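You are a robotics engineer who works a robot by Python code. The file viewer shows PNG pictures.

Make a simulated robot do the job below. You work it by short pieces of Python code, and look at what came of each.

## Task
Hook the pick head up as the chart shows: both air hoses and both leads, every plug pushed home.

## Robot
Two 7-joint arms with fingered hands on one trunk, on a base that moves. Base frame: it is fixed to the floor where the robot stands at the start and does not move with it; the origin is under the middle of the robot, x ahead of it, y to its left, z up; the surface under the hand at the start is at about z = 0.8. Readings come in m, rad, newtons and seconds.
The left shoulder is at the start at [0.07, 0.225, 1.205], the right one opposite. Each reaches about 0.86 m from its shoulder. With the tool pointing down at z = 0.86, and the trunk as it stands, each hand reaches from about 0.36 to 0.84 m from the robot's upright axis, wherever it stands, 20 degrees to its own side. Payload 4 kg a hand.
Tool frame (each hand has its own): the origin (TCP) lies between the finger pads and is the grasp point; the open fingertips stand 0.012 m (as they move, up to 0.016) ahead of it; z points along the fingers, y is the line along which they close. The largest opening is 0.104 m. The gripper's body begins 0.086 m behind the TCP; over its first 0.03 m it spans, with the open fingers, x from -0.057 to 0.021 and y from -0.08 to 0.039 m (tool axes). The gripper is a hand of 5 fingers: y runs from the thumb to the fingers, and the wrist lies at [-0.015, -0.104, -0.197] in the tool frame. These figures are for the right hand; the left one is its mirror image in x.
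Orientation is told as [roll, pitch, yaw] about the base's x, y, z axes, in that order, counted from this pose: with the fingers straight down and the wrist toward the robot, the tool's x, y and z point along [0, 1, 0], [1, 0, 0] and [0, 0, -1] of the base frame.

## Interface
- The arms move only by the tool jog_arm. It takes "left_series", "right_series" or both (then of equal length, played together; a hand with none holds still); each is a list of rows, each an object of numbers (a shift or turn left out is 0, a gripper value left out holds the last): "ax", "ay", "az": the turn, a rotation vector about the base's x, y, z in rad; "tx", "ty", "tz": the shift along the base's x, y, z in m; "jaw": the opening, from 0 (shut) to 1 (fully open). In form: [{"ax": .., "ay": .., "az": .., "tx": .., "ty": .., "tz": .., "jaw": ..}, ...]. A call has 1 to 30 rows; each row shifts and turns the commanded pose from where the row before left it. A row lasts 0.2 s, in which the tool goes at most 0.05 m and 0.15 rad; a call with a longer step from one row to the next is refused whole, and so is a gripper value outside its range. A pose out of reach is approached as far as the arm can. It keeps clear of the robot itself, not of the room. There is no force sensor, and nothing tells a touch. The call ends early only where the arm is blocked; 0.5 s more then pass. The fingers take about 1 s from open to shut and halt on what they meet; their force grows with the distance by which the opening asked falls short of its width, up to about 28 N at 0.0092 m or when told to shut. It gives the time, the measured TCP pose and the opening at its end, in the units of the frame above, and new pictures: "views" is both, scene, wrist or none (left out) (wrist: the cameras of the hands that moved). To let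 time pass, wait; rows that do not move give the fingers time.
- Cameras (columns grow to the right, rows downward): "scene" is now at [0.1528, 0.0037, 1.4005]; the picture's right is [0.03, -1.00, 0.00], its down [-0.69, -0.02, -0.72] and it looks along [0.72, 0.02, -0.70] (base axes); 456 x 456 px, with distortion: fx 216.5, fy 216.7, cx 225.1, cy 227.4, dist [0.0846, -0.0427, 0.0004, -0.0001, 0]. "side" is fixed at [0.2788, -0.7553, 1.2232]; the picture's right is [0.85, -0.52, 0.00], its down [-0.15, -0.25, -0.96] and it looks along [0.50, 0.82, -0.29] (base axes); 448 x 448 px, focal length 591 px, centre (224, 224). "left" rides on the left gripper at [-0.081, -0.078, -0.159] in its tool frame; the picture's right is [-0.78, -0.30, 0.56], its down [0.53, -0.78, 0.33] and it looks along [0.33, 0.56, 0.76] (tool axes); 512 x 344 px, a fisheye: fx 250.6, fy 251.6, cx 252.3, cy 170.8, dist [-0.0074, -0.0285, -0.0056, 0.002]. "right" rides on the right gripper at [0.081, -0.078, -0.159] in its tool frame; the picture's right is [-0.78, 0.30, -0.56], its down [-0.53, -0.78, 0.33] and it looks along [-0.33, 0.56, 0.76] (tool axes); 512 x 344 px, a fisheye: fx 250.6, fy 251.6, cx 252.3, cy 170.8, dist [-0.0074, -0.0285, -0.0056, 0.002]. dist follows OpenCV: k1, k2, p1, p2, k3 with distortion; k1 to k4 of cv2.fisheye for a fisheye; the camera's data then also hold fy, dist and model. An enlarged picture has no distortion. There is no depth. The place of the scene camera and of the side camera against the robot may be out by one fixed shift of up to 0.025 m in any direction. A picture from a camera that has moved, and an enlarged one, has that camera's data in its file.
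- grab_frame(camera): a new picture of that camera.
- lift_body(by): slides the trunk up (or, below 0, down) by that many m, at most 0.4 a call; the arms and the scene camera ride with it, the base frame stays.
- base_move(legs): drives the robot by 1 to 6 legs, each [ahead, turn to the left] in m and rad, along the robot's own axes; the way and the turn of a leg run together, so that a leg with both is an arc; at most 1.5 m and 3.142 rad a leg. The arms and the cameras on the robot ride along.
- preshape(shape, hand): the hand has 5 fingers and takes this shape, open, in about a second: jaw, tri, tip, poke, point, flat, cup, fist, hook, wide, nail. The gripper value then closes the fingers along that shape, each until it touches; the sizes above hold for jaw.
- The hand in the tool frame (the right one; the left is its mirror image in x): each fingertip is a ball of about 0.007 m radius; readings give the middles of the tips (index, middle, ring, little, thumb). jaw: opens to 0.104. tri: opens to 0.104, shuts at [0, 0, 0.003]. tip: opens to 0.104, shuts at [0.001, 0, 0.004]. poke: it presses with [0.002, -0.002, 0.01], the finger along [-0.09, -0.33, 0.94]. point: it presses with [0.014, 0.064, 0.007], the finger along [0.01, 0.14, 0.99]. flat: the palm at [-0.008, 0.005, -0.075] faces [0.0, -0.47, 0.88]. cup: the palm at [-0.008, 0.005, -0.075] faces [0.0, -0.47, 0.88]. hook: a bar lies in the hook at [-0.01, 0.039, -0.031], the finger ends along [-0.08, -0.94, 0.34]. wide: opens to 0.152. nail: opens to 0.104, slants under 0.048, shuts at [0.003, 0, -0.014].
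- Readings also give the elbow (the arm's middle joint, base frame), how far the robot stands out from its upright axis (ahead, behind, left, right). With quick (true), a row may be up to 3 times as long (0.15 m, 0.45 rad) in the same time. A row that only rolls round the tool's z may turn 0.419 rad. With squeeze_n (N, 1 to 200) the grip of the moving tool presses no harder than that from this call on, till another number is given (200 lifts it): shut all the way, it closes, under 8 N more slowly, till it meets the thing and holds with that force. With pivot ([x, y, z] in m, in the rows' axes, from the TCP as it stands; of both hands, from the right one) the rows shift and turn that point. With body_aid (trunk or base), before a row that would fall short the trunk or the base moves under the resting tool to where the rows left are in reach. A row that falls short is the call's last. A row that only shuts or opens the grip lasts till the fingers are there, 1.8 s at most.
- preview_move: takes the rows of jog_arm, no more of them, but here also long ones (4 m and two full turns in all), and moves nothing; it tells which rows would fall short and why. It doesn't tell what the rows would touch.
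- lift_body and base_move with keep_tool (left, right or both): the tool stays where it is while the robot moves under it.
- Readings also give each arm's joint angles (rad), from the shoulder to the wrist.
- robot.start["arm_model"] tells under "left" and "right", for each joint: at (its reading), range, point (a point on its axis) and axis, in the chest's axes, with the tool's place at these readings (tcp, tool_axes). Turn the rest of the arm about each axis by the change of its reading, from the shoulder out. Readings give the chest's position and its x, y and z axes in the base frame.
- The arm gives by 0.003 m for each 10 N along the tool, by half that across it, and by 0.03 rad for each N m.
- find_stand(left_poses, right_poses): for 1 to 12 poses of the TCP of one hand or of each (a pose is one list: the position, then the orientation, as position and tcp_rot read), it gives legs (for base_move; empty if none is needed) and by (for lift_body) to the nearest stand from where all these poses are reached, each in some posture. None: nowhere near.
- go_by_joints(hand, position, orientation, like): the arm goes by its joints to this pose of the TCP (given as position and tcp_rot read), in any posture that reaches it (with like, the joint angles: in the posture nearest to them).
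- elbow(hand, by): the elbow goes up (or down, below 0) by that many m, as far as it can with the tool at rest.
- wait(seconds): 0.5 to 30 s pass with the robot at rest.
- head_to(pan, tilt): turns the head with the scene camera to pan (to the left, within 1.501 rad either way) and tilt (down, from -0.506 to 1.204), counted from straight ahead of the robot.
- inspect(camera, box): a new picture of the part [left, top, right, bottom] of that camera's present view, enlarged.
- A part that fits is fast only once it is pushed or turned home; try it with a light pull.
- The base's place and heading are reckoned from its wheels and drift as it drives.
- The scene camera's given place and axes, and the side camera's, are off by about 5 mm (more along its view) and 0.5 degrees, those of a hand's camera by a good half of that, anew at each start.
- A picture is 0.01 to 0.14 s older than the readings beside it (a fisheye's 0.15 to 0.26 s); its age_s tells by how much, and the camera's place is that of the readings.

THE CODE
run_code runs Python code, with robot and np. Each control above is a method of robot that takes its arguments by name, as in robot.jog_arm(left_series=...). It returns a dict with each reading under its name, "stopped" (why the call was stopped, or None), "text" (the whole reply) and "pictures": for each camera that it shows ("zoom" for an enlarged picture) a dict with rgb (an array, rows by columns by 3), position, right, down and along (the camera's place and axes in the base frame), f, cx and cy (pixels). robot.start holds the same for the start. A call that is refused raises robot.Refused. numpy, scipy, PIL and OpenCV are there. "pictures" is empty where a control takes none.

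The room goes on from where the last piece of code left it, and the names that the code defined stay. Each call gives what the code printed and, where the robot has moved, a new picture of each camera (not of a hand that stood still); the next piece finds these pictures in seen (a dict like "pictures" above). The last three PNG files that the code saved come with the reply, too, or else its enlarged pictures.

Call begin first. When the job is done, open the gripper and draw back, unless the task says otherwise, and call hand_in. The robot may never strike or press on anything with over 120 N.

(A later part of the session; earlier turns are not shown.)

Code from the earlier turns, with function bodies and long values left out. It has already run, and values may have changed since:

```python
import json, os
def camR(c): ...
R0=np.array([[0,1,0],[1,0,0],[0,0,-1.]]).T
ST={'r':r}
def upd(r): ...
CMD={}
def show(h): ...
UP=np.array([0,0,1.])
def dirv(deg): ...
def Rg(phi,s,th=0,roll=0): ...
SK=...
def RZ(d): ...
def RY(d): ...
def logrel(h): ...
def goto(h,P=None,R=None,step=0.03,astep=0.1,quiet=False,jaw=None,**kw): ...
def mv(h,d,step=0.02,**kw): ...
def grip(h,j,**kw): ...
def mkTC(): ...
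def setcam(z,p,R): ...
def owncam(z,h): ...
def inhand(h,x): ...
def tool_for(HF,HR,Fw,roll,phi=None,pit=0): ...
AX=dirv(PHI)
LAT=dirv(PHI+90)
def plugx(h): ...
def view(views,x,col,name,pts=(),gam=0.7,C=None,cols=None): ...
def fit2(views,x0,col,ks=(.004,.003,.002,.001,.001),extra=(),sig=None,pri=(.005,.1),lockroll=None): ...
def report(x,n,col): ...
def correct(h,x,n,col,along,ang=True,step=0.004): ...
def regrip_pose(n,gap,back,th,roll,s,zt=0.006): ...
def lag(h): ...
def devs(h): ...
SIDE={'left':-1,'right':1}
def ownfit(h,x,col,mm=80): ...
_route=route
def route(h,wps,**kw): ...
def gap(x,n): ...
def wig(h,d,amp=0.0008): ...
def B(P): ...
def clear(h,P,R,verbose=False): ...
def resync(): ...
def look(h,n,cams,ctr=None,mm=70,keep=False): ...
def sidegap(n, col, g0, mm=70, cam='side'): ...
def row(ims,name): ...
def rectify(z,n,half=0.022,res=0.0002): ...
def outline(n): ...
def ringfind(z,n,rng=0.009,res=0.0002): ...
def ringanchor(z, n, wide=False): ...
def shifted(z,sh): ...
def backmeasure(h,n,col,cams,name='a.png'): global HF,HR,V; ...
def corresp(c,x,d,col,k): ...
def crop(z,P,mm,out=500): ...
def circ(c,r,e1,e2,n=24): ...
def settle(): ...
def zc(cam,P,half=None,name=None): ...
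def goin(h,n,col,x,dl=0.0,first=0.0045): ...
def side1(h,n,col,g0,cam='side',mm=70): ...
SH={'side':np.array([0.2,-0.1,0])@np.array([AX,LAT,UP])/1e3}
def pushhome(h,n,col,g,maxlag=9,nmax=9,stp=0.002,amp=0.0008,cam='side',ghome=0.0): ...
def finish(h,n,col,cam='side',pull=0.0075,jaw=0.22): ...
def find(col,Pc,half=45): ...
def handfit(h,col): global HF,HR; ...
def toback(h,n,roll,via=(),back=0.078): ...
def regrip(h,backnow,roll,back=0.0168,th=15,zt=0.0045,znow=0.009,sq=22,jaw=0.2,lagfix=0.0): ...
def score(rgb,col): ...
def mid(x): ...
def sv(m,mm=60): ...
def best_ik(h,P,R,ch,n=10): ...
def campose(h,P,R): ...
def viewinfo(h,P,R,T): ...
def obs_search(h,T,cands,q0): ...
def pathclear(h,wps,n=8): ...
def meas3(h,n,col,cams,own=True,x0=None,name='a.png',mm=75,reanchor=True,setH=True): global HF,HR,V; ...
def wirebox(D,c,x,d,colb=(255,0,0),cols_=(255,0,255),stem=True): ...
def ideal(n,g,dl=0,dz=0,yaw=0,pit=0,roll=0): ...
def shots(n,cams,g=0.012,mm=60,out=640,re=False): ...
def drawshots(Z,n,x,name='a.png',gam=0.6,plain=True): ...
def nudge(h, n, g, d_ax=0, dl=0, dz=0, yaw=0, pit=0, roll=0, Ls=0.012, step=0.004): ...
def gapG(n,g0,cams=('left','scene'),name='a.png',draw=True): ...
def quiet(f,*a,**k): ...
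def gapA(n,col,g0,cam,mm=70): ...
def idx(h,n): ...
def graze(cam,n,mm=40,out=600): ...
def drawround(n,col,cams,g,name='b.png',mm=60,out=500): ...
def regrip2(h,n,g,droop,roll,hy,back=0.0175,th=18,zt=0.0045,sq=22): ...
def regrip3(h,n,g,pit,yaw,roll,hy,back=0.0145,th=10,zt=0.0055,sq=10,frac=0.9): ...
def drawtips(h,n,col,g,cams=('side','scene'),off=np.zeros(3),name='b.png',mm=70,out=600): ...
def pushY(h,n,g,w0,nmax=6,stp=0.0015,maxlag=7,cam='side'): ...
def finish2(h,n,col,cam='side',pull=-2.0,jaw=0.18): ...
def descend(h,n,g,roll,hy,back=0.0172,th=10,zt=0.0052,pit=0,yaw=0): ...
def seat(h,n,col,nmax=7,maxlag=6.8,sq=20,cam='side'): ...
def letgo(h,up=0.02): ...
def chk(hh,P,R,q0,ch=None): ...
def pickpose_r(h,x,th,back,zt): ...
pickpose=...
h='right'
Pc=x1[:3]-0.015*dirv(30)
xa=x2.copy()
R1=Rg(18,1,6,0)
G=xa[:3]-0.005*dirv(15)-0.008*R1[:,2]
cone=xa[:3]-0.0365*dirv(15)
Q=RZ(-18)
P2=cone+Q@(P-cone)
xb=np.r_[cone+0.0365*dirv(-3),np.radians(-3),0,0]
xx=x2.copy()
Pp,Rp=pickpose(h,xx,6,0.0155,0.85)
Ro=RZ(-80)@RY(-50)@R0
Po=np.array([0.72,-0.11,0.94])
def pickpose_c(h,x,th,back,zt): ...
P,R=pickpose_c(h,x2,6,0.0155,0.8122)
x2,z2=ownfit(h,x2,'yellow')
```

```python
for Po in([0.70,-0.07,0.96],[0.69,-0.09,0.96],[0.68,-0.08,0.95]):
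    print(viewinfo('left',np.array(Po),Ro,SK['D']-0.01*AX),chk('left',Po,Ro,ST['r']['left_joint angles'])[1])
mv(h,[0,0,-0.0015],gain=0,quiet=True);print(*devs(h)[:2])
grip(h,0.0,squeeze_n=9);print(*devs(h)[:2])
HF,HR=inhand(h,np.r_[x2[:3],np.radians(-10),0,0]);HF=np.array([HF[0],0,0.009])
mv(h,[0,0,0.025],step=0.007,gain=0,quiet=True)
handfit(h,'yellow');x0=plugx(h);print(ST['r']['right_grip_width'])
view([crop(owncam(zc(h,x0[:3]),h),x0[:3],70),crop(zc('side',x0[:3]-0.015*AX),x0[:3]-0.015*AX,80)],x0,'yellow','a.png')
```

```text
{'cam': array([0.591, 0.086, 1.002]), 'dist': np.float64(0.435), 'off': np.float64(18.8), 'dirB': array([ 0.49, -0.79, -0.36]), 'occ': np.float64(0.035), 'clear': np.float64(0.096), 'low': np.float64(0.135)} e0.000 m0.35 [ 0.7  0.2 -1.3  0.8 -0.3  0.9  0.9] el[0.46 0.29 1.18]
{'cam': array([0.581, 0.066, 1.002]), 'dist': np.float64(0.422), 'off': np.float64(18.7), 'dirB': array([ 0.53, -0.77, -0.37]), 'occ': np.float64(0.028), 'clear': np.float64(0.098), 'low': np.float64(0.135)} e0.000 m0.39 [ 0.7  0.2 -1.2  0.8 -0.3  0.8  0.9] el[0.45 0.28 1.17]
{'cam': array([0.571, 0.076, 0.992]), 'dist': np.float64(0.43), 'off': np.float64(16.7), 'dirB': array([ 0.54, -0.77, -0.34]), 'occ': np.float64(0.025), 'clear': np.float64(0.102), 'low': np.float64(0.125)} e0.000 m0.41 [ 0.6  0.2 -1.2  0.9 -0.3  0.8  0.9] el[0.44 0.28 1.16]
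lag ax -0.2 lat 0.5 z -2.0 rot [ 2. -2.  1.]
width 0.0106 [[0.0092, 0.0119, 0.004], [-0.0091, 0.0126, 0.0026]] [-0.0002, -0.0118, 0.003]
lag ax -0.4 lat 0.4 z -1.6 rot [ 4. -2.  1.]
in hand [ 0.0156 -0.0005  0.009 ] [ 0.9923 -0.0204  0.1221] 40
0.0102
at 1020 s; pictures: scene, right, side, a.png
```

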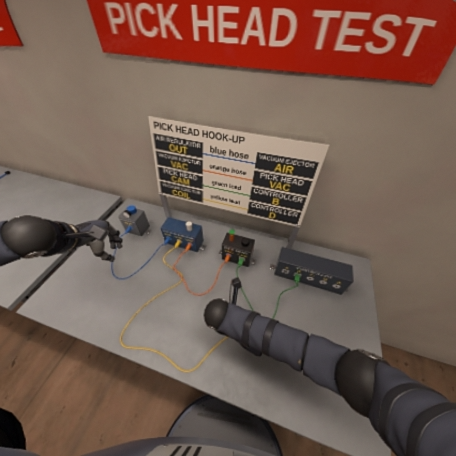

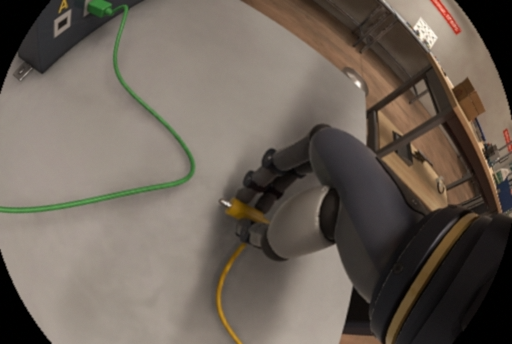

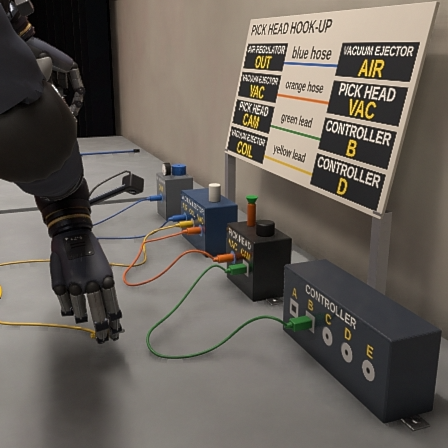

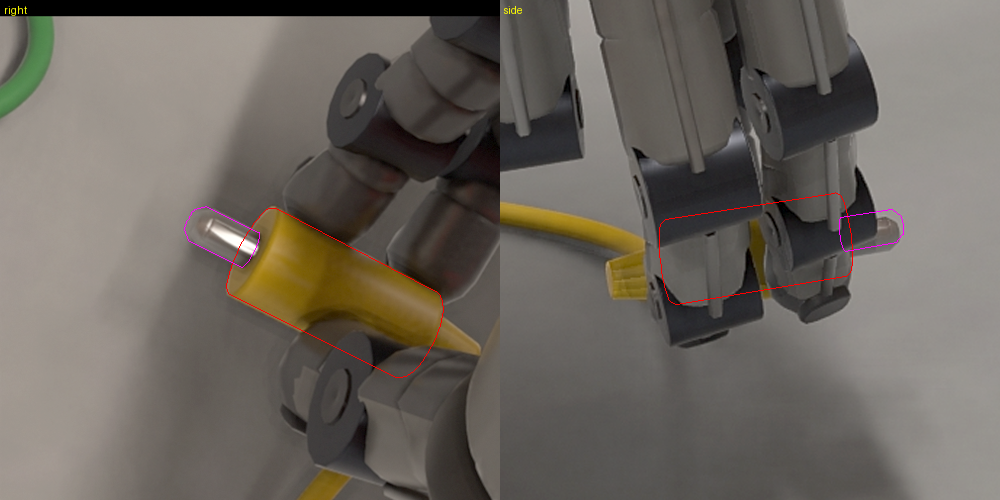

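```python
P0,R0_=CMD[h]
P1,R1=tool_for(HF,HR,np.array([0.57,-0.22,0.84]),6)
P3,R3=tool_for(HF,HR,SK['D']-0.072*AX,10)
wps=[(P1,R1),(P3+[-0.03,0.0,0.004],R3),(P3,R3)];pathclear(h,wps)
route(h,wps,step=0.035,astep=0.1);print(ST['r']['right_grip_width'])
Po=np.array([0.695,-0.075,0.955])
wps=[(np.array([0.66,0.12,1.0]),RZ(-70)@RY(-30)@R0),(Po,Ro)];pathclear('left',wps);route('left',wps,step=0.045,astep=0.14)
print(ST['r']['right_grip_width'])
```

```text
path clear 0.069 low 0.024
right P [0.6637, -0.28, 0.8547] rpy [   6.9   10.2 -101.5] w 0.0094 q [0.642, 0.552, -1.23, 1.295, 0.513, -1.527, 2.641] elb [0.4206, -0.3843, 1.1909]
0.0094
path clear 0.096 low 0.130
left P [0.6942, -0.0742, 0.956] rpy [  0.3 -49.6 -80.3] w 0.0267 q [0.96, 0.225, -1.997, 0.812, 0.618, 0.913, 0.534] elb [0.5066, 0.2799, 1.2266]
0.01
at 1026 s; pictures: scene, right, left, side
```

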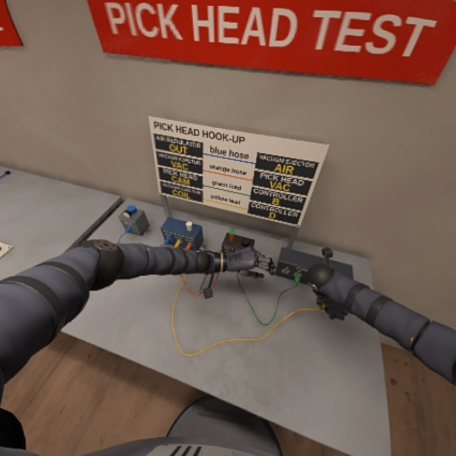

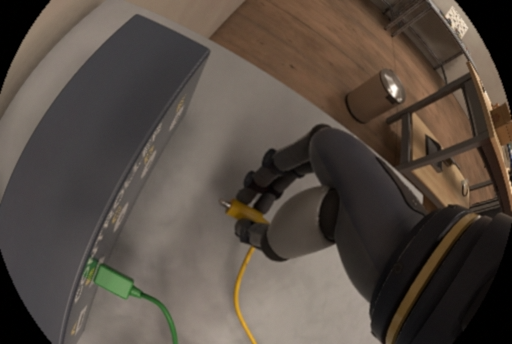

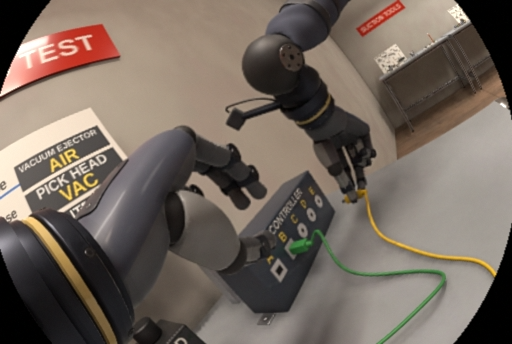

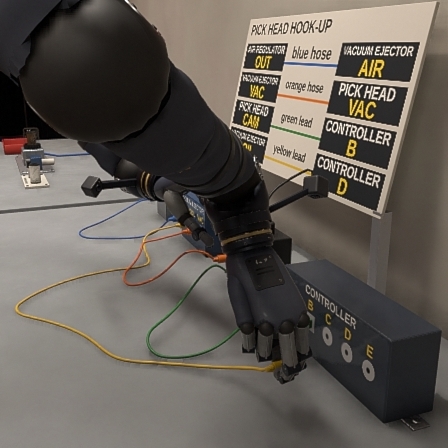

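```python
x=backmeasure(h,'D','yellow',['left',h,'side'])
for cam in('left','side','scene'):
    SH[cam]=ringanchor(zc(cam,SK['D']),'D')[0]
```

```text
ring left D q 3.21 cam shift ax/lat/z mm [ 0.5  0.7 -0.9]
ring right D q 2.33 cam shift ax/lat/z mm [ 2.1 -0.7  0.5]
ring side D q 3.41 cam shift ax/lat/z mm [ 0.2 -0.1  0.1]
tip rel socket mm: along -60.8 left -1.2 up -1.2 | yaw err -0.8 pitch -1.4 roll 10.1 | shoulder gap 70.3
HF [0.0173 0.0003 0.0102] w 0.01 n [36, 41, 13] shifts [[0.05, 0.07], [0.01, -0.08], [-0.02, -0.08]]
ring left D q 3.20 cam shift ax/lat/z mm [ 0.5  0.7 -0.9]
ring side D q 3.41 cam shift ax/lat/z mm [ 0.2 -0.1  0.1]
ring scene D q 1.13 cam shift ax/lat/z mm [-0.  -0.1  0. ]
at 1026 s; pictures: scene, side, a.png
```

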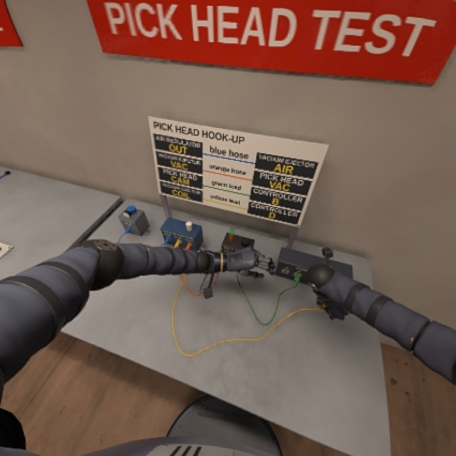

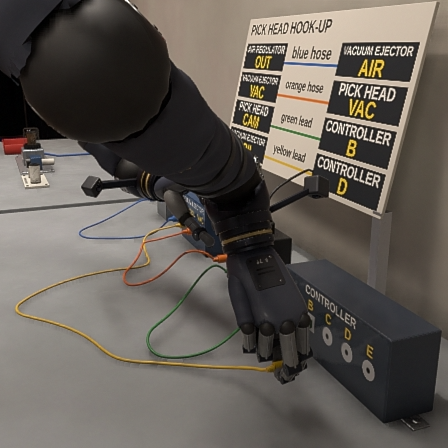

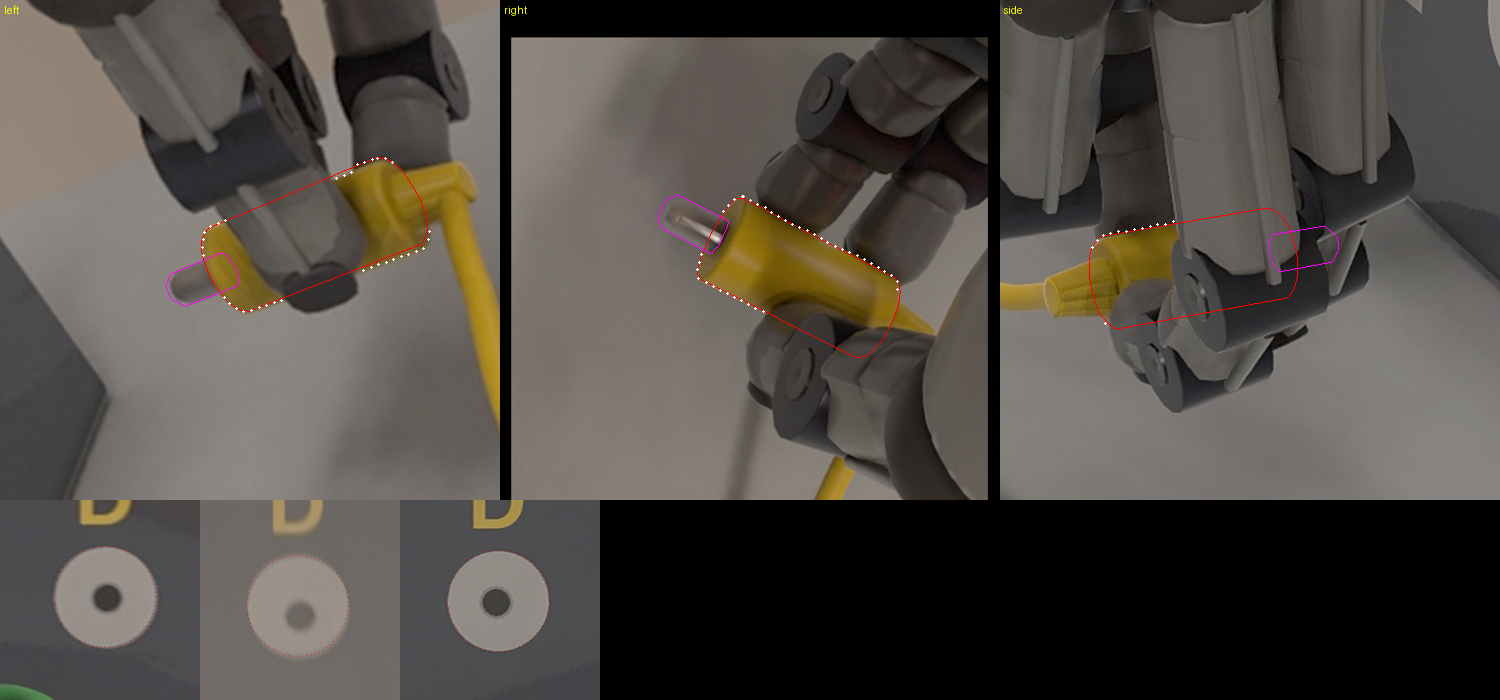

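```python
correct(h,x,'D','yellow',-0.0035,step=0.012);print(*devs(h)[:2],ST['r']['right_grip_width'])
SH['left']=ringanchor(zc('left',SK['D']),'D')[0]
drawround('D','yellow',['left','side'],0.013,out=600)
```

```text
lag ax -0.9 lat -0.1 z 0.6 rot [0. 6. 1.] 0.01
ring left D q 2.28 cam shift ax/lat/z mm [ 0.5  0.7 -0.9]
at 1028 s; pictures: scene, right, side, b.png
```

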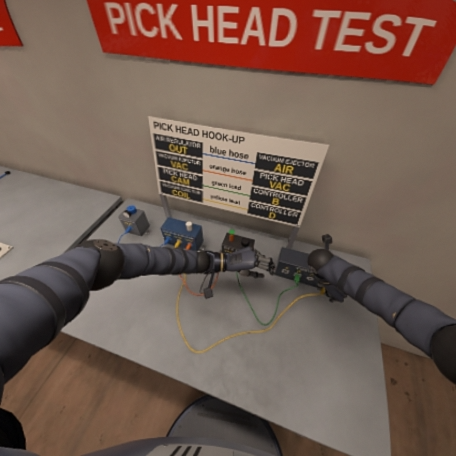

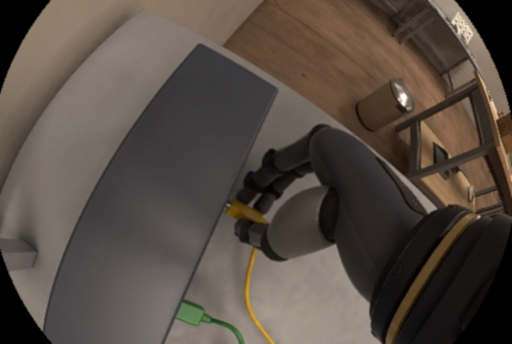

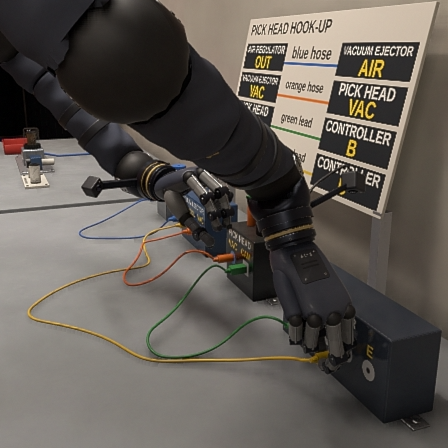

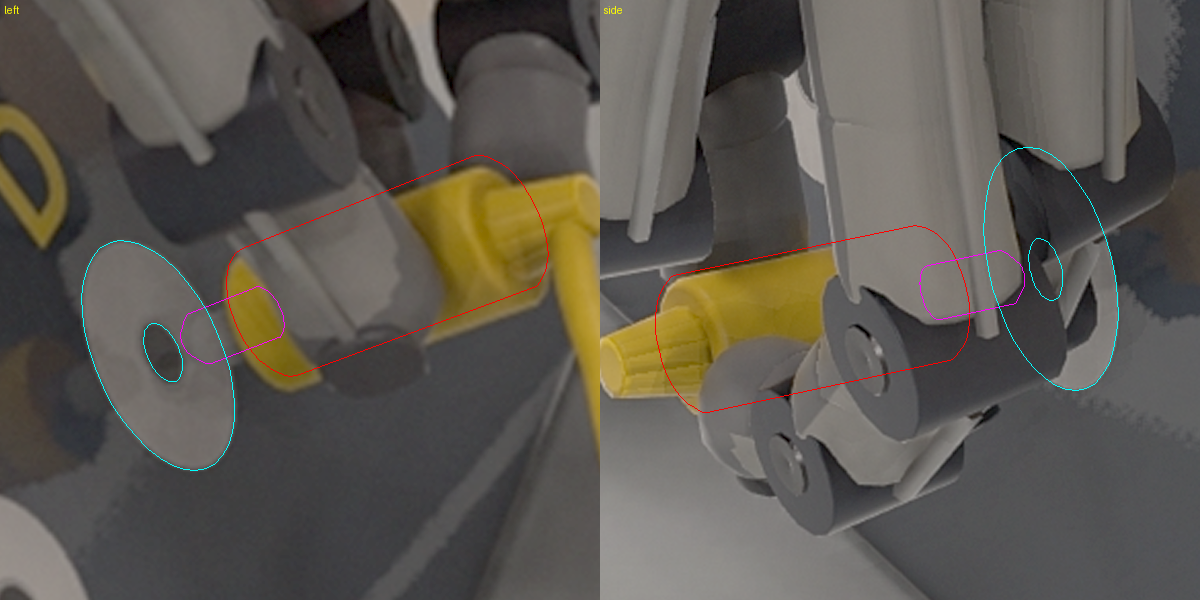

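```python
def fitY(n,g,cams=('left','side'),name='a.png',**k):
    Z=shots(n,cams,g,70,500)
    x,VV,C,sh=fit2(Z,ideal(n,g,**k),'yellow',ks=(.003,.002,.0015,.001),pri=(.002,.02));e=report(x,n,'yellow');print([len(c) for c in C]);view(VV,x,'yellow',name,C=C);return x,e
x,e=fitY('D',0.013,dz=-0.001)
```

```text
tip rel socket mm: along -3.0 left 1.0 up -0.6 | yaw err -0.7 pitch 0.7 roll 0.0 | shoulder gap 12.5
[32, 17]
at 1028 s; pictures: a.png
```

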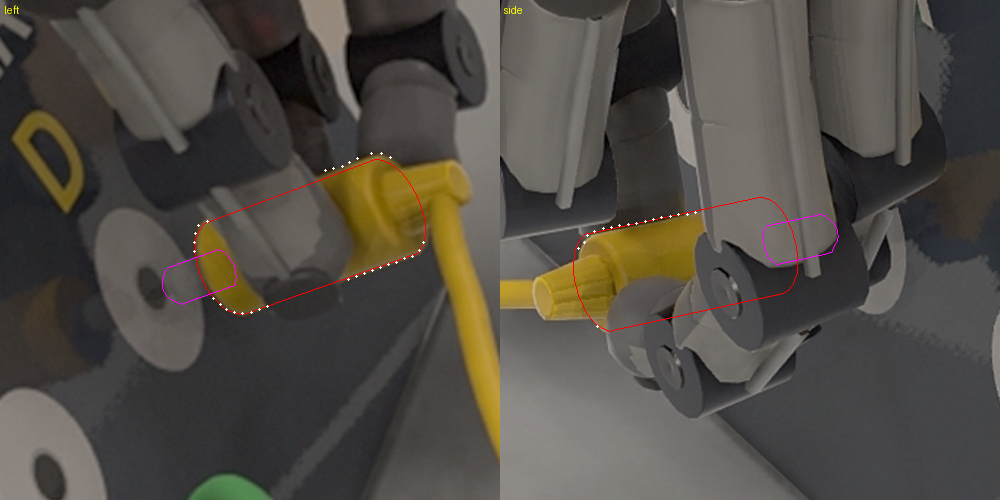

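```python
mv(h,0.0008*UP-0.0005*LAT+0.0015*AX,gain=0,quiet=True)
wig(h,0.0045,0.0005);print(*devs(h)[:2],ST['r']['right_grip_width'])
x,e=fitY('D',0.0072)
drawround('D','yellow',['left','side'],gap(x,'D'),out=600)
```

```text
lag ax 0.3 lat -0.4 z -1.4 rot [-1.  4.  0.] 0.0095
tip rel socket mm: along 1.4 left 0.7 up -0.2 | yaw err 0.8 pitch 0.2 roll 0.0 | shoulder gap 8.1
[32, 21]
at 1031 s; pictures: scene, right, side, a.png, b.png
```

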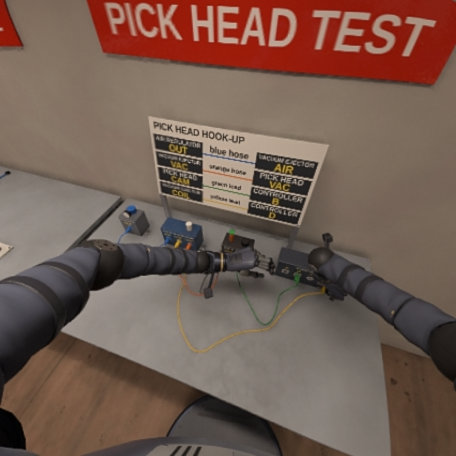

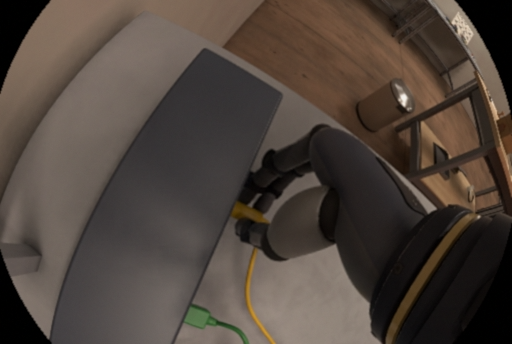

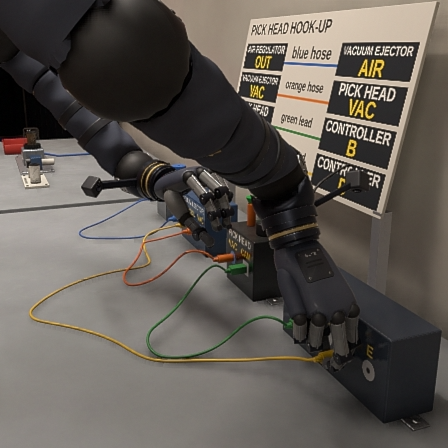

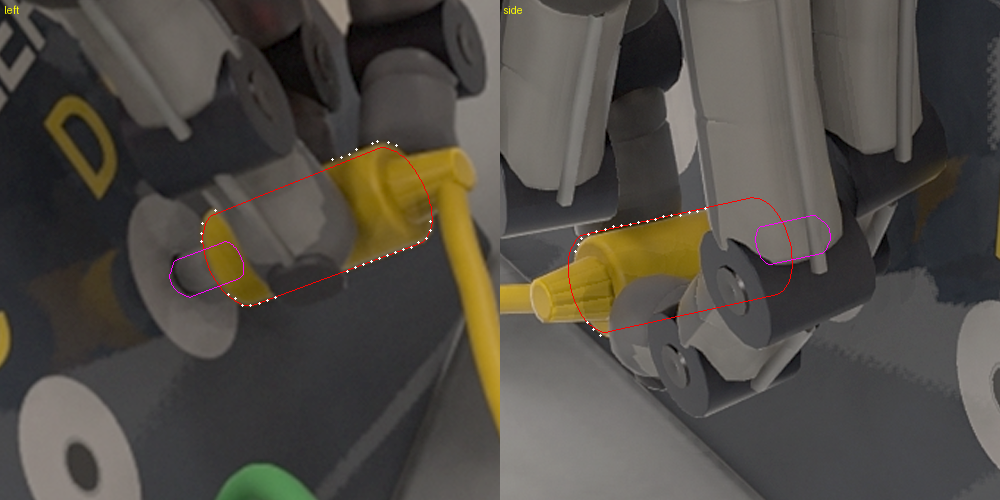

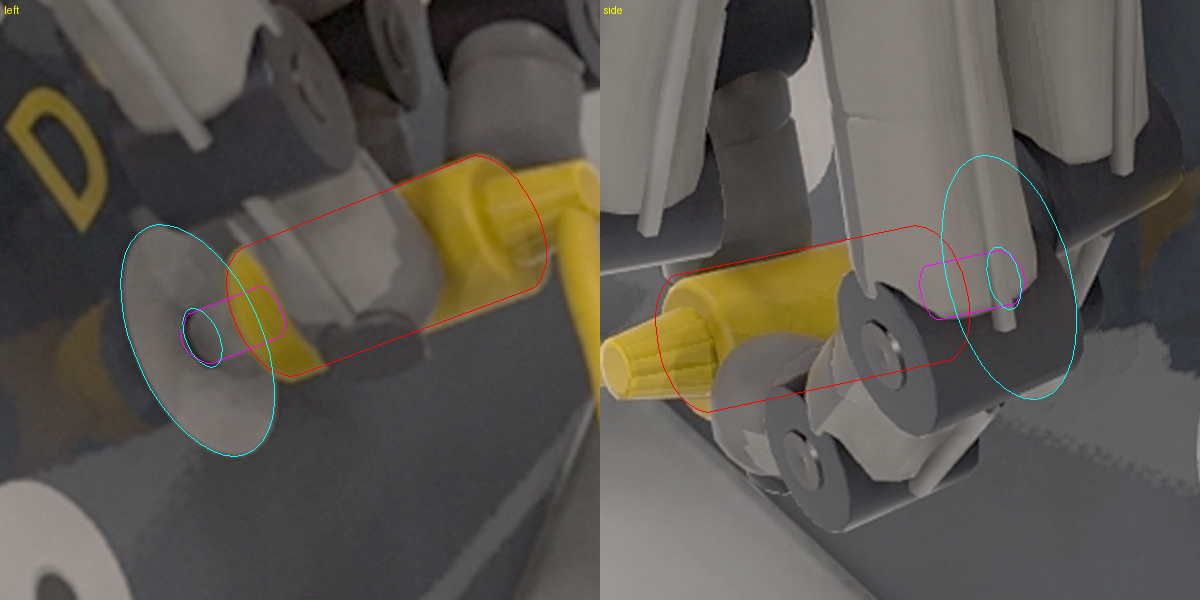

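```python
g=0.008
mv(h,0.0004*LAT,gain=0,quiet=True)
for i in range(3):
    wig(h,0.002,0.0005);w=ST['r']['right_grip_width'];print(*devs(h)[:2],w,idx(h,'D'),end=' ')
    g,im=gapA('D','yellow',[g,g-0.002],'left')
    if lag(h)>2.8 or w<0.0075 or g<0.0052: break
drawround('D','yellow',['left','side'],g,out=600)
```

```text
lag ax 1.1 lat -1.5 z -0.2 rot [-3.  1. -2.] 0.0107 -15.9   gap 6.2 shoulder up -0.6 pitch -0.4 (n=36, q 2.0, sh [ 0.8  0.7 -0.8])
lag ax 2.1 lat -0.7 z 0.5 rot [-1.  4.  0.] 0.011 -14.9   gap 5.9 shoulder up -0.6 pitch -0.1 (n=35, q 2.0, sh [ 0.9  0.7 -0.8])
lag ax 2.2 lat -0.5 z -0.0 rot [-1.  4.  0.] 0.0111 -13.0   gap 4.9 shoulder up -0.7 pitch -0.3 (n=35, q 1.8, sh [-0.1  0.5 -1.3])
at 1037 s; pictures: scene, right, side, b.png
```

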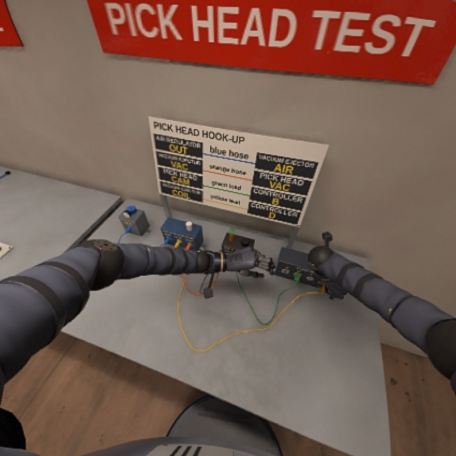

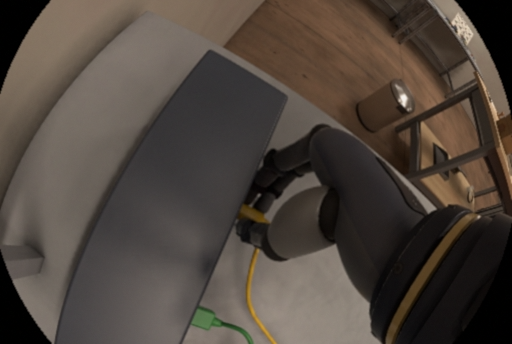

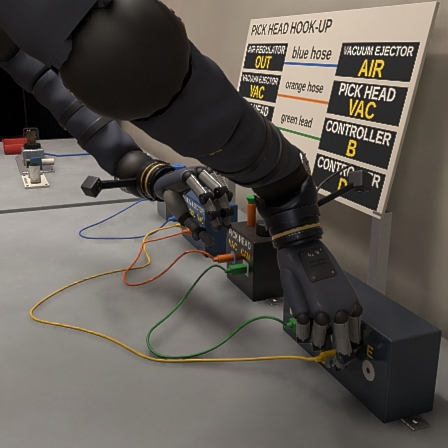

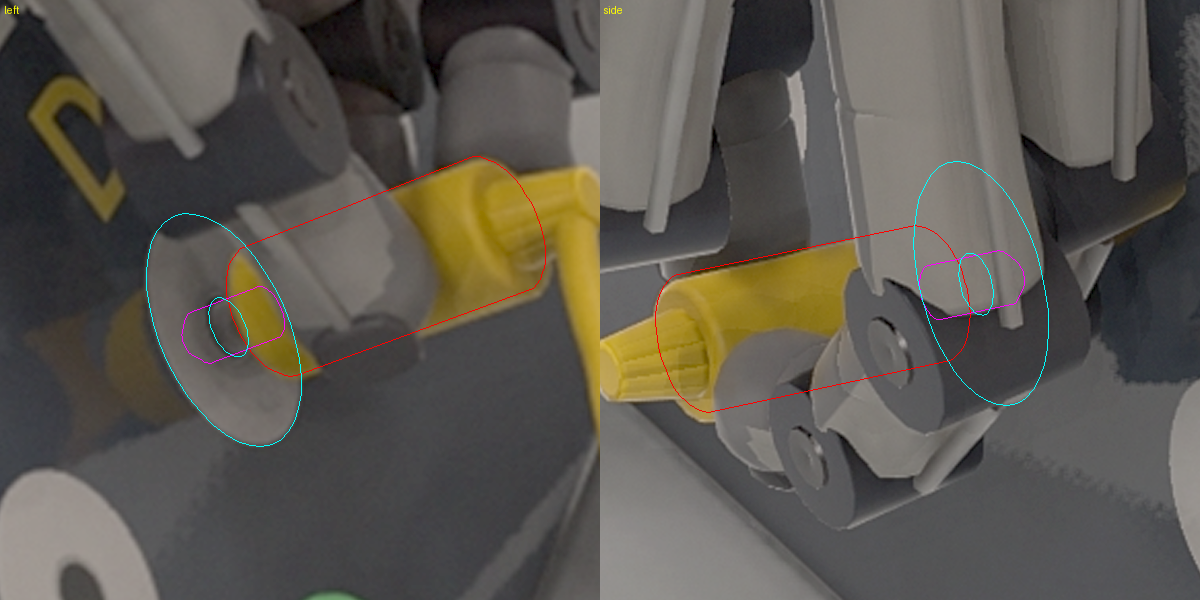

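```python
OFFR=0.0019*AX-0.0007*LAT+0.0005*UP
mv(h,-0.0015*AX,gain=0,quiet=True)
grip(h,0.18)
g,im=gapA('D','yellow',[0.005],'left')
x,e=fitY('D',g,name='t2.png');os.remove('t2.png')
pit=float(np.clip(np.degrees(x[4]),-3,9))
regrip3(h,'D',max(g,0.005),pit,0,10,0.0003,back=0.0175,th=10,zt=0.0055,sq=10)
drawtips(h,'D','yellow',max(g,0.005),cams=('left','side'),off=OFFR)
```

```text
width 0.0165 [[0.0073, 0.0165, 0.004], [-0.0073, 0.0172, 0.0037]] [0.0006, -0.0166, 0.003]
  gap 5.2 shoulder up -1.3 pitch -1.9 (n=30, q 1.7, sh [ 2.   0.9 -0. ])
tip rel socket mm: along 3.3 left 1.6 up -0.3 | yaw err 1.3 pitch 0.9 roll 0.0 | shoulder gap 6.2
[27, 18]
move [-2.5  0.9 -3.4]
{'ct': (0.004, 22)}
lag ax 1.0 lat -1.1 z 0.4 rot [ 6. -2.  6.]
width 0.0083 [[0.0095, 0.0121, 0.0039], [-0.008, 0.0121, 0.0039]] [-0.0004, -0.0117, 0.0032]
lag ax 0.9 lat -0.7 z 0.5 rot [7. 0. 6.]
lag ax 0.8 lat -1.0 z 0.6 rot [ 3. -2.  4.] 0.0084 -16.4
tips behind shoulder / lat / up (mm): [[9.3, -12.2, 0.5], [24.6, -11.4, -2.2], [17.2, 11.7, 4.0]]
at 1043 s; pictures: scene, side, b.png
```

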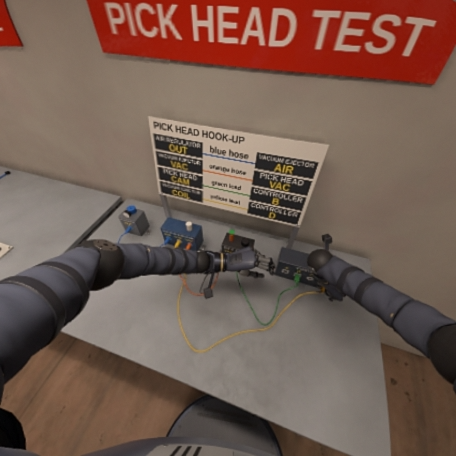

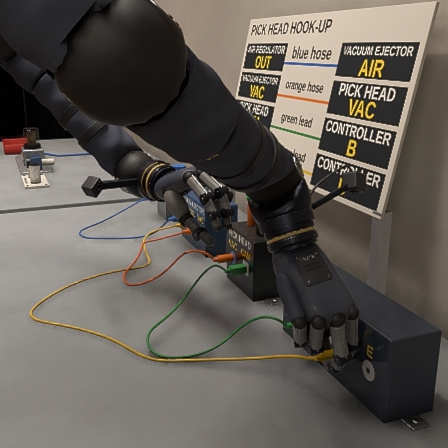

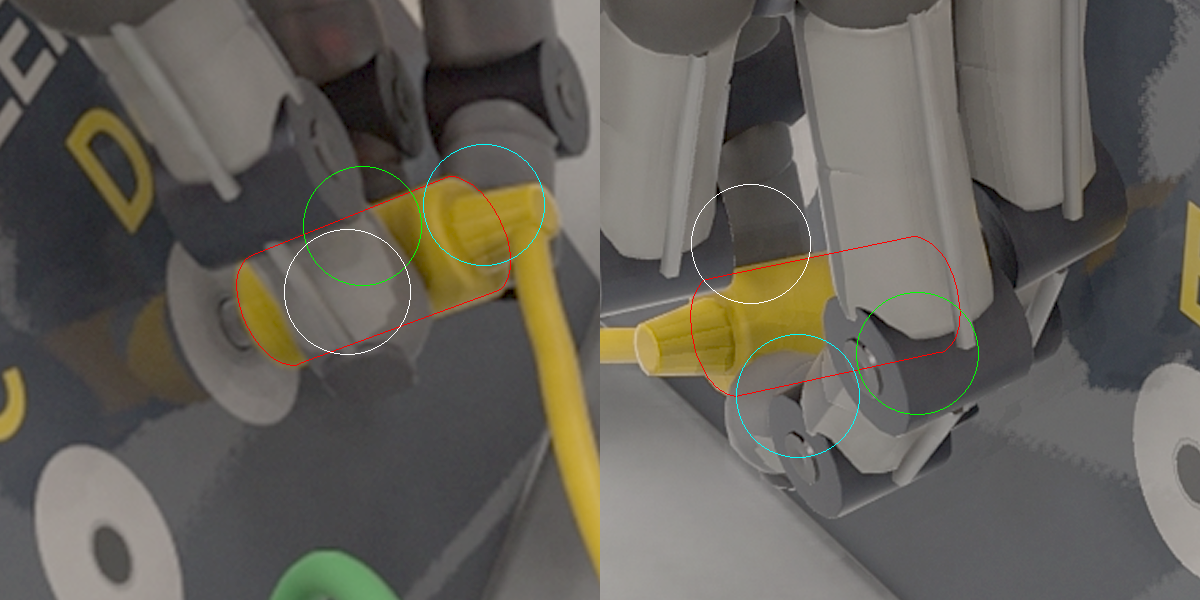

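```python
def gapB(n,col,g0,cam,anc,mm=70):
    ctr=SK[n]-0.012*AX;z=zc(cam,ctr);za=setcam(zc(cam,SK[anc]),z['position'],camR(z)) if False else zc(cam,SK[anc])
    sh,q,vis=quiet(ringanchor,za,anc);SH[cam]=sh
    x,im=side1(h,n,col,g0,cam);return gap(x,n),x
grip(h,0.17)
mv(h,0.0012*AX+0.0018*UP,gain=0,quiet=True)
grip(h,0.0,squeeze_n=10);print(*devs(h)[:2])
g,x=gapB('D','yellow',[0.005],'left','C');print(SH['left'])
drawtips(h,'D','yellow',g,cams=('left','side'),off=OFFR)
```

```text
width 0.0164 [[0.0093, 0.0154, 0.0043], [-0.0077, 0.016, 0.0047]] [-0.0007, -0.0169, 0.0026]
width 0.0095 [[0.0096, 0.0117, 0.0032], [-0.0081, 0.0116, 0.0042]] [-0.0002, -0.012, 0.003]
lag ax -0.1 lat 0.2 z 0.5 rot [ 3. -2.  4.]
  gap 5.0 shoulder up -0.4 pitch 0.0 (n=31)
[ 0.0016  0.0009 -0.0002]
tips behind shoulder / lat / up (mm): [[5.4, -12.8, 3.7], [22.7, -12.0, -0.3], [15.2, 10.8, 6.4]]
at 1047 s; pictures: scene, side, b.png
```

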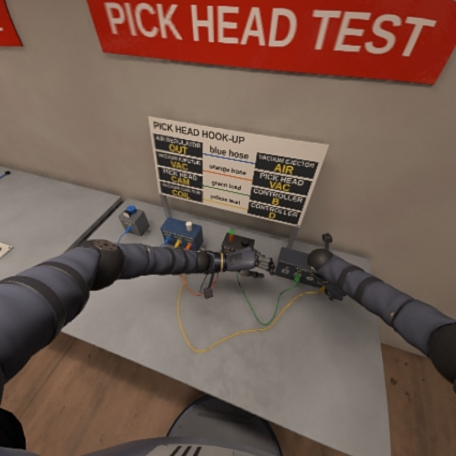

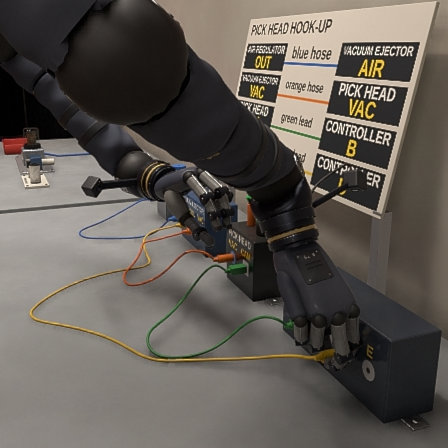

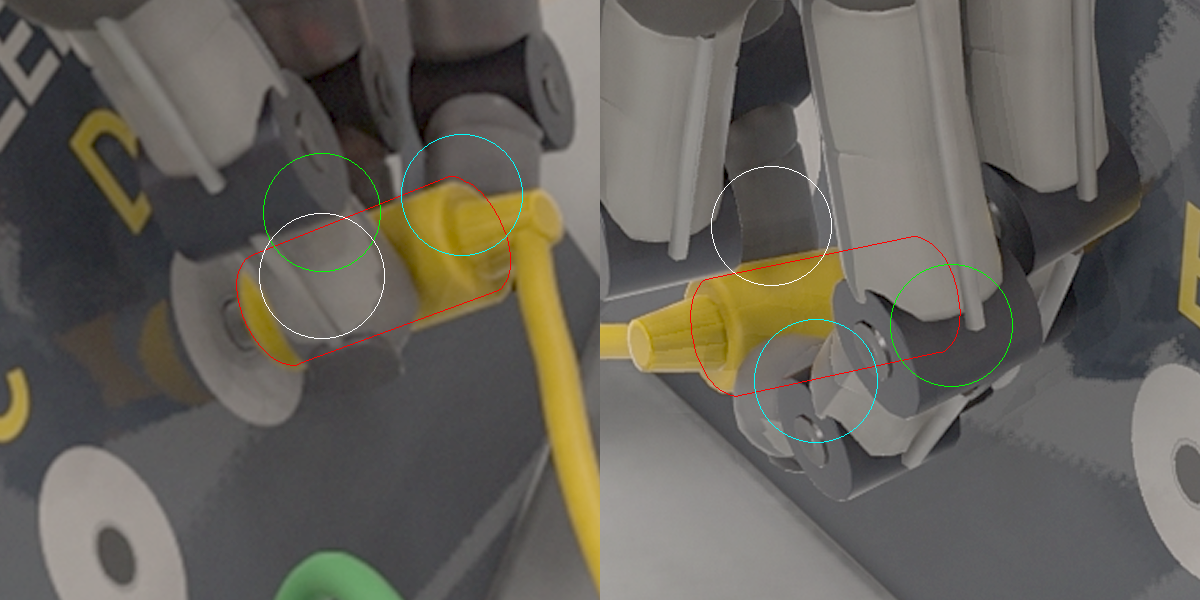

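```python
mv(h,-0.0006*LAT,gain=0,quiet=True)
grip(h,0.0,squeeze_n=20);w0=ST['r']['right_grip_width']
def pushD(g,nmax=6,stp=0.0015,maxlag=7):
    for i in range(nmax):
        wig(h,stp,0.0005);w=ST['r'][h+'_grip_width'];print(*devs(h)[:2],w,idx(h,'D'),end=' ')
        g,x=gapB('D','yellow',[g,max(0,g-0.002),max(0,g-0.005)],'left','C')
        if lag(h)>maxlag or g<-0.0004 or w<w0-0.0022 or abs(np.degrees(x[4]))>3.5: break
    return g
g=pushD(g,nmax=5)
drawtips(h,'D','yellow',g,cams=('left','side'),off=OFFR)
```

```text
width 0.008 [[0.0095, 0.0109, 0.004], [-0.01, 0.0117, 0.0039]] [-0.0009, -0.0124, 0.0028]
lag ax 0.1 lat -0.2 z 1.0 rot [ 3. -2.  4.] 0.0079 -11.0   gap 5.2 shoulder up -0.3 pitch 0.4 (n=33)
lag ax 1.4 lat 0.1 z 0.3 rot [ 3. -2.  4.] 0.0076 -10.7   gap 4.9 shoulder up -0.5 pitch -0.7 (n=33)
lag ax 2.9 lat 0.8 z 1.0 rot [3. 0. 5.] 0.0081 -13.0   gap 5.1 shoulder up -0.2 pitch 0.1 (n=33)
lag ax 4.0 lat 1.1 z 1.1 rot [3. 0. 3.] 0.0081 -12.6   gap 5.0 shoulder up -0.1 pitch 0.0 (n=33)
lag ax 4.5 lat 0.0 z -0.6 rot [3. 3. 3.] 0.0078 -11.3   gap 4.8 shoulder up -0.2 pitch 0.7 (n=33)
tips behind shoulder / lat / up (mm): [[4.6, -12.7, 4.2], [21.1, -12.1, 0.9], [14.7, 10.3, 8.0]]
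at 1058 s; pictures: scene, side, b.png
```

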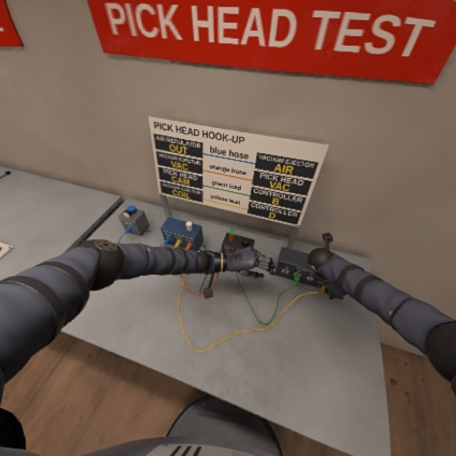

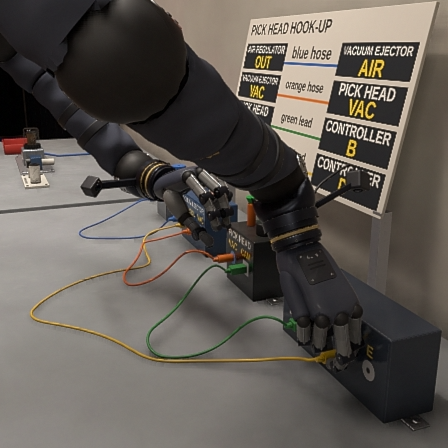

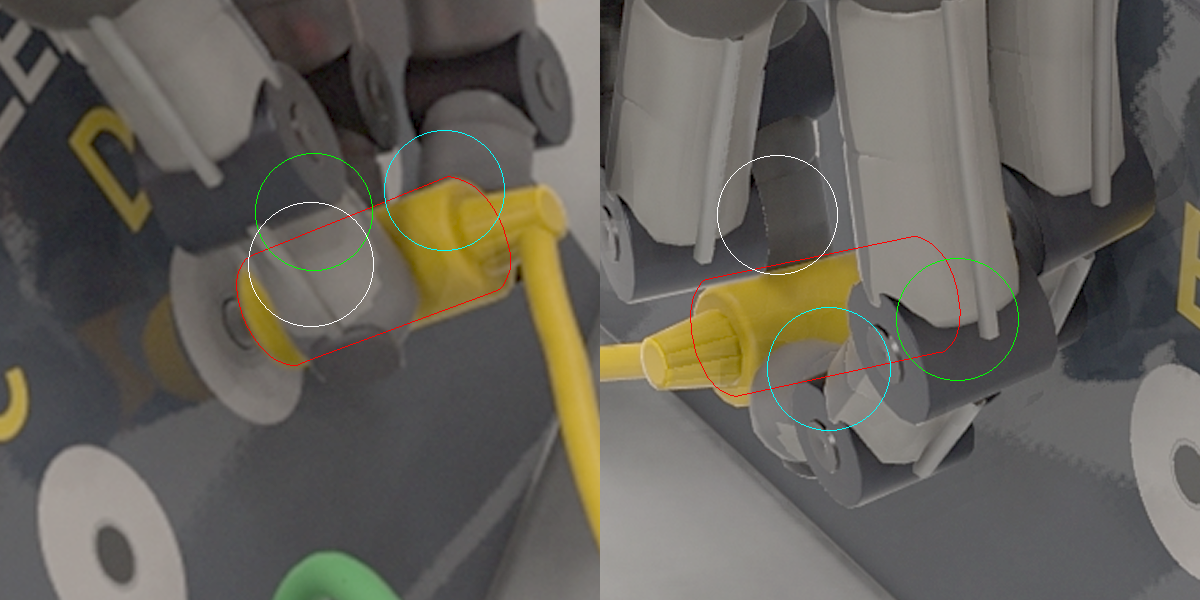

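```python
mv(h,0.001*LAT+0.0005*UP,gain=0,quiet=True)
g=pushD(g,nmax=4,maxlag=7.2)
drawtips(h,'D','yellow',g,cams=('left','side'),off=OFFR)
```

```text
lag ax 6.3 lat 0.7 z -1.2 rot [2. 6. 4.] 0.0077 -11.7   gap 4.0 shoulder up 0.1 pitch -0.1 (n=33)
lag ax 6.3 lat 1.3 z 0.3 rot [2. 7. 1.] 0.0077 -10.2   gap 3.4 shoulder up -0.1 pitch 0.8 (n=32)
lag ax 7.4 lat 1.2 z 0.2 rot [2. 7. 1.] 0.0077 -9.8   gap 3.2 shoulder up -0.1 pitch 1.0 (n=33)
tips behind shoulder / lat / up (mm): [[4.7, -12.9, 3.8], [21.2, -12.3, 0.5], [13.9, 9.5, 7.1]]
at 1064 s; pictures: scene, side, b.png
```

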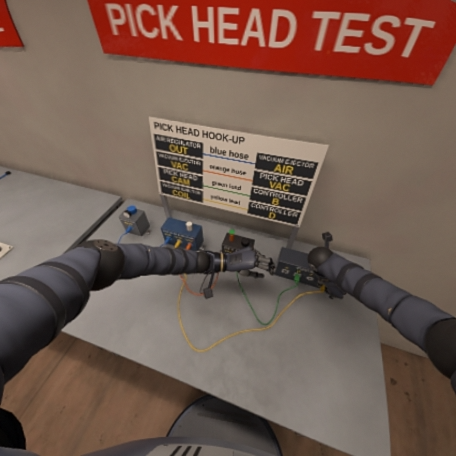

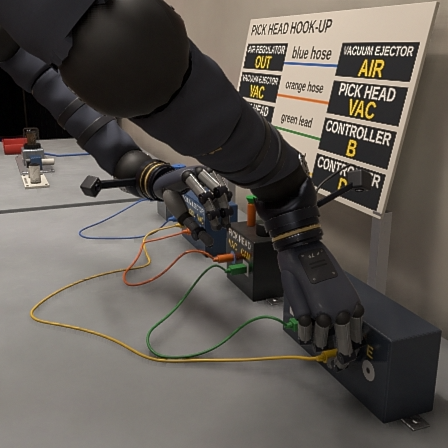

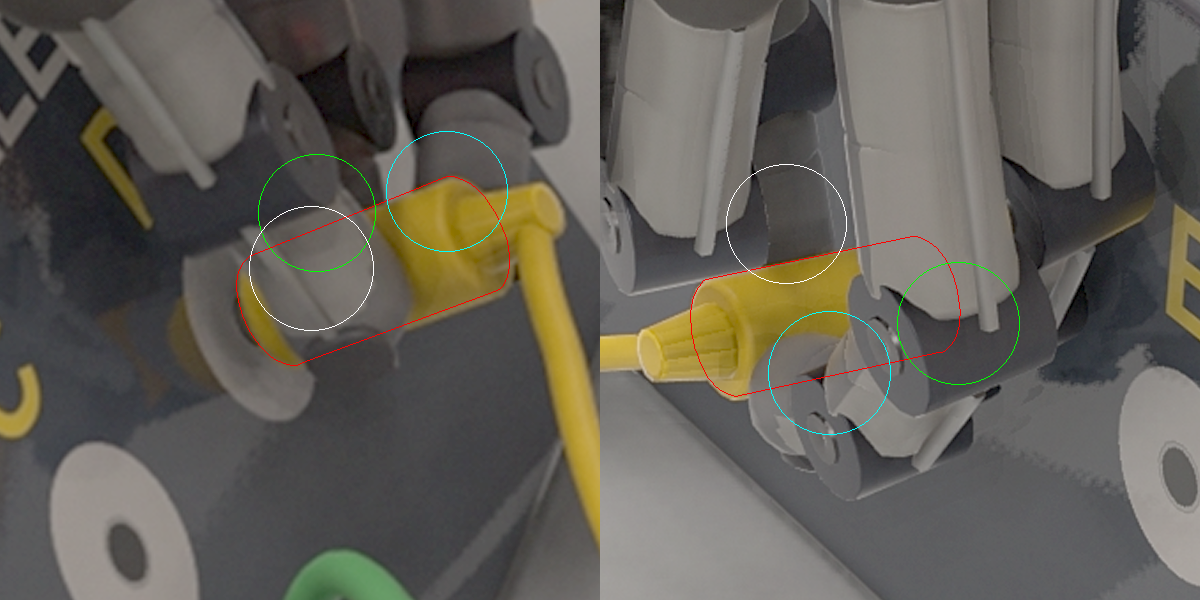

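```python
mv(h,-0.0055*AX,step=0.003,gain=0,quiet=True);print(*devs(h)[:2])
grip(h,0.175)
g,x=gapB('D','yellow',[g],'left','C')
regrip3(h,'D',g,0.5,0,10,0.0,back=0.0182,th=10,zt=0.0068,sq=10)
g,x=gapB('D','yellow',[g],'left','C')
drawtips(h,'D','yellow',g,cams=('left','side'),off=OFFR)
```

```text
lag ax 1.4 lat -0.1 z -1.8 rot [4. 1. 6.]
width 0.0162 [[0.0082, 0.0163, 0.0038], [-0.0089, 0.0163, 0.0044]] [0.0004, -0.0172, 0.0024]
  gap 6.7 shoulder up 0.7 pitch 2.3 (n=28)
move [-10.3   0.9  -1.3]
{'ct': (0.006, 22)}
lag ax 0.6 lat 0.5 z -1.4 rot [5. 4. 2.]
width 0.0047 [[0.0089, 0.0121, 0.0049], [-0.0076, 0.0096, 0.0037]] [-0.0001, -0.0123, 0.0023]
lag ax 0.4 lat 0.7 z -1.2 rot [ 5. -3.  3.]
lag ax 0.4 lat 0.7 z -0.9 rot [ 4. -4.  2.] 0.0048 -16.9
  gap 1.1 shoulder up -0.2 pitch -1.3 (n=31)
tips behind shoulder / lat / up (mm): [[14.4, -14.3, 3.2], [31.6, -11.6, 0.4], [23.2, 10.1, 7.8]]
at 1071 s; pictures: scene, right, side, b.png
```

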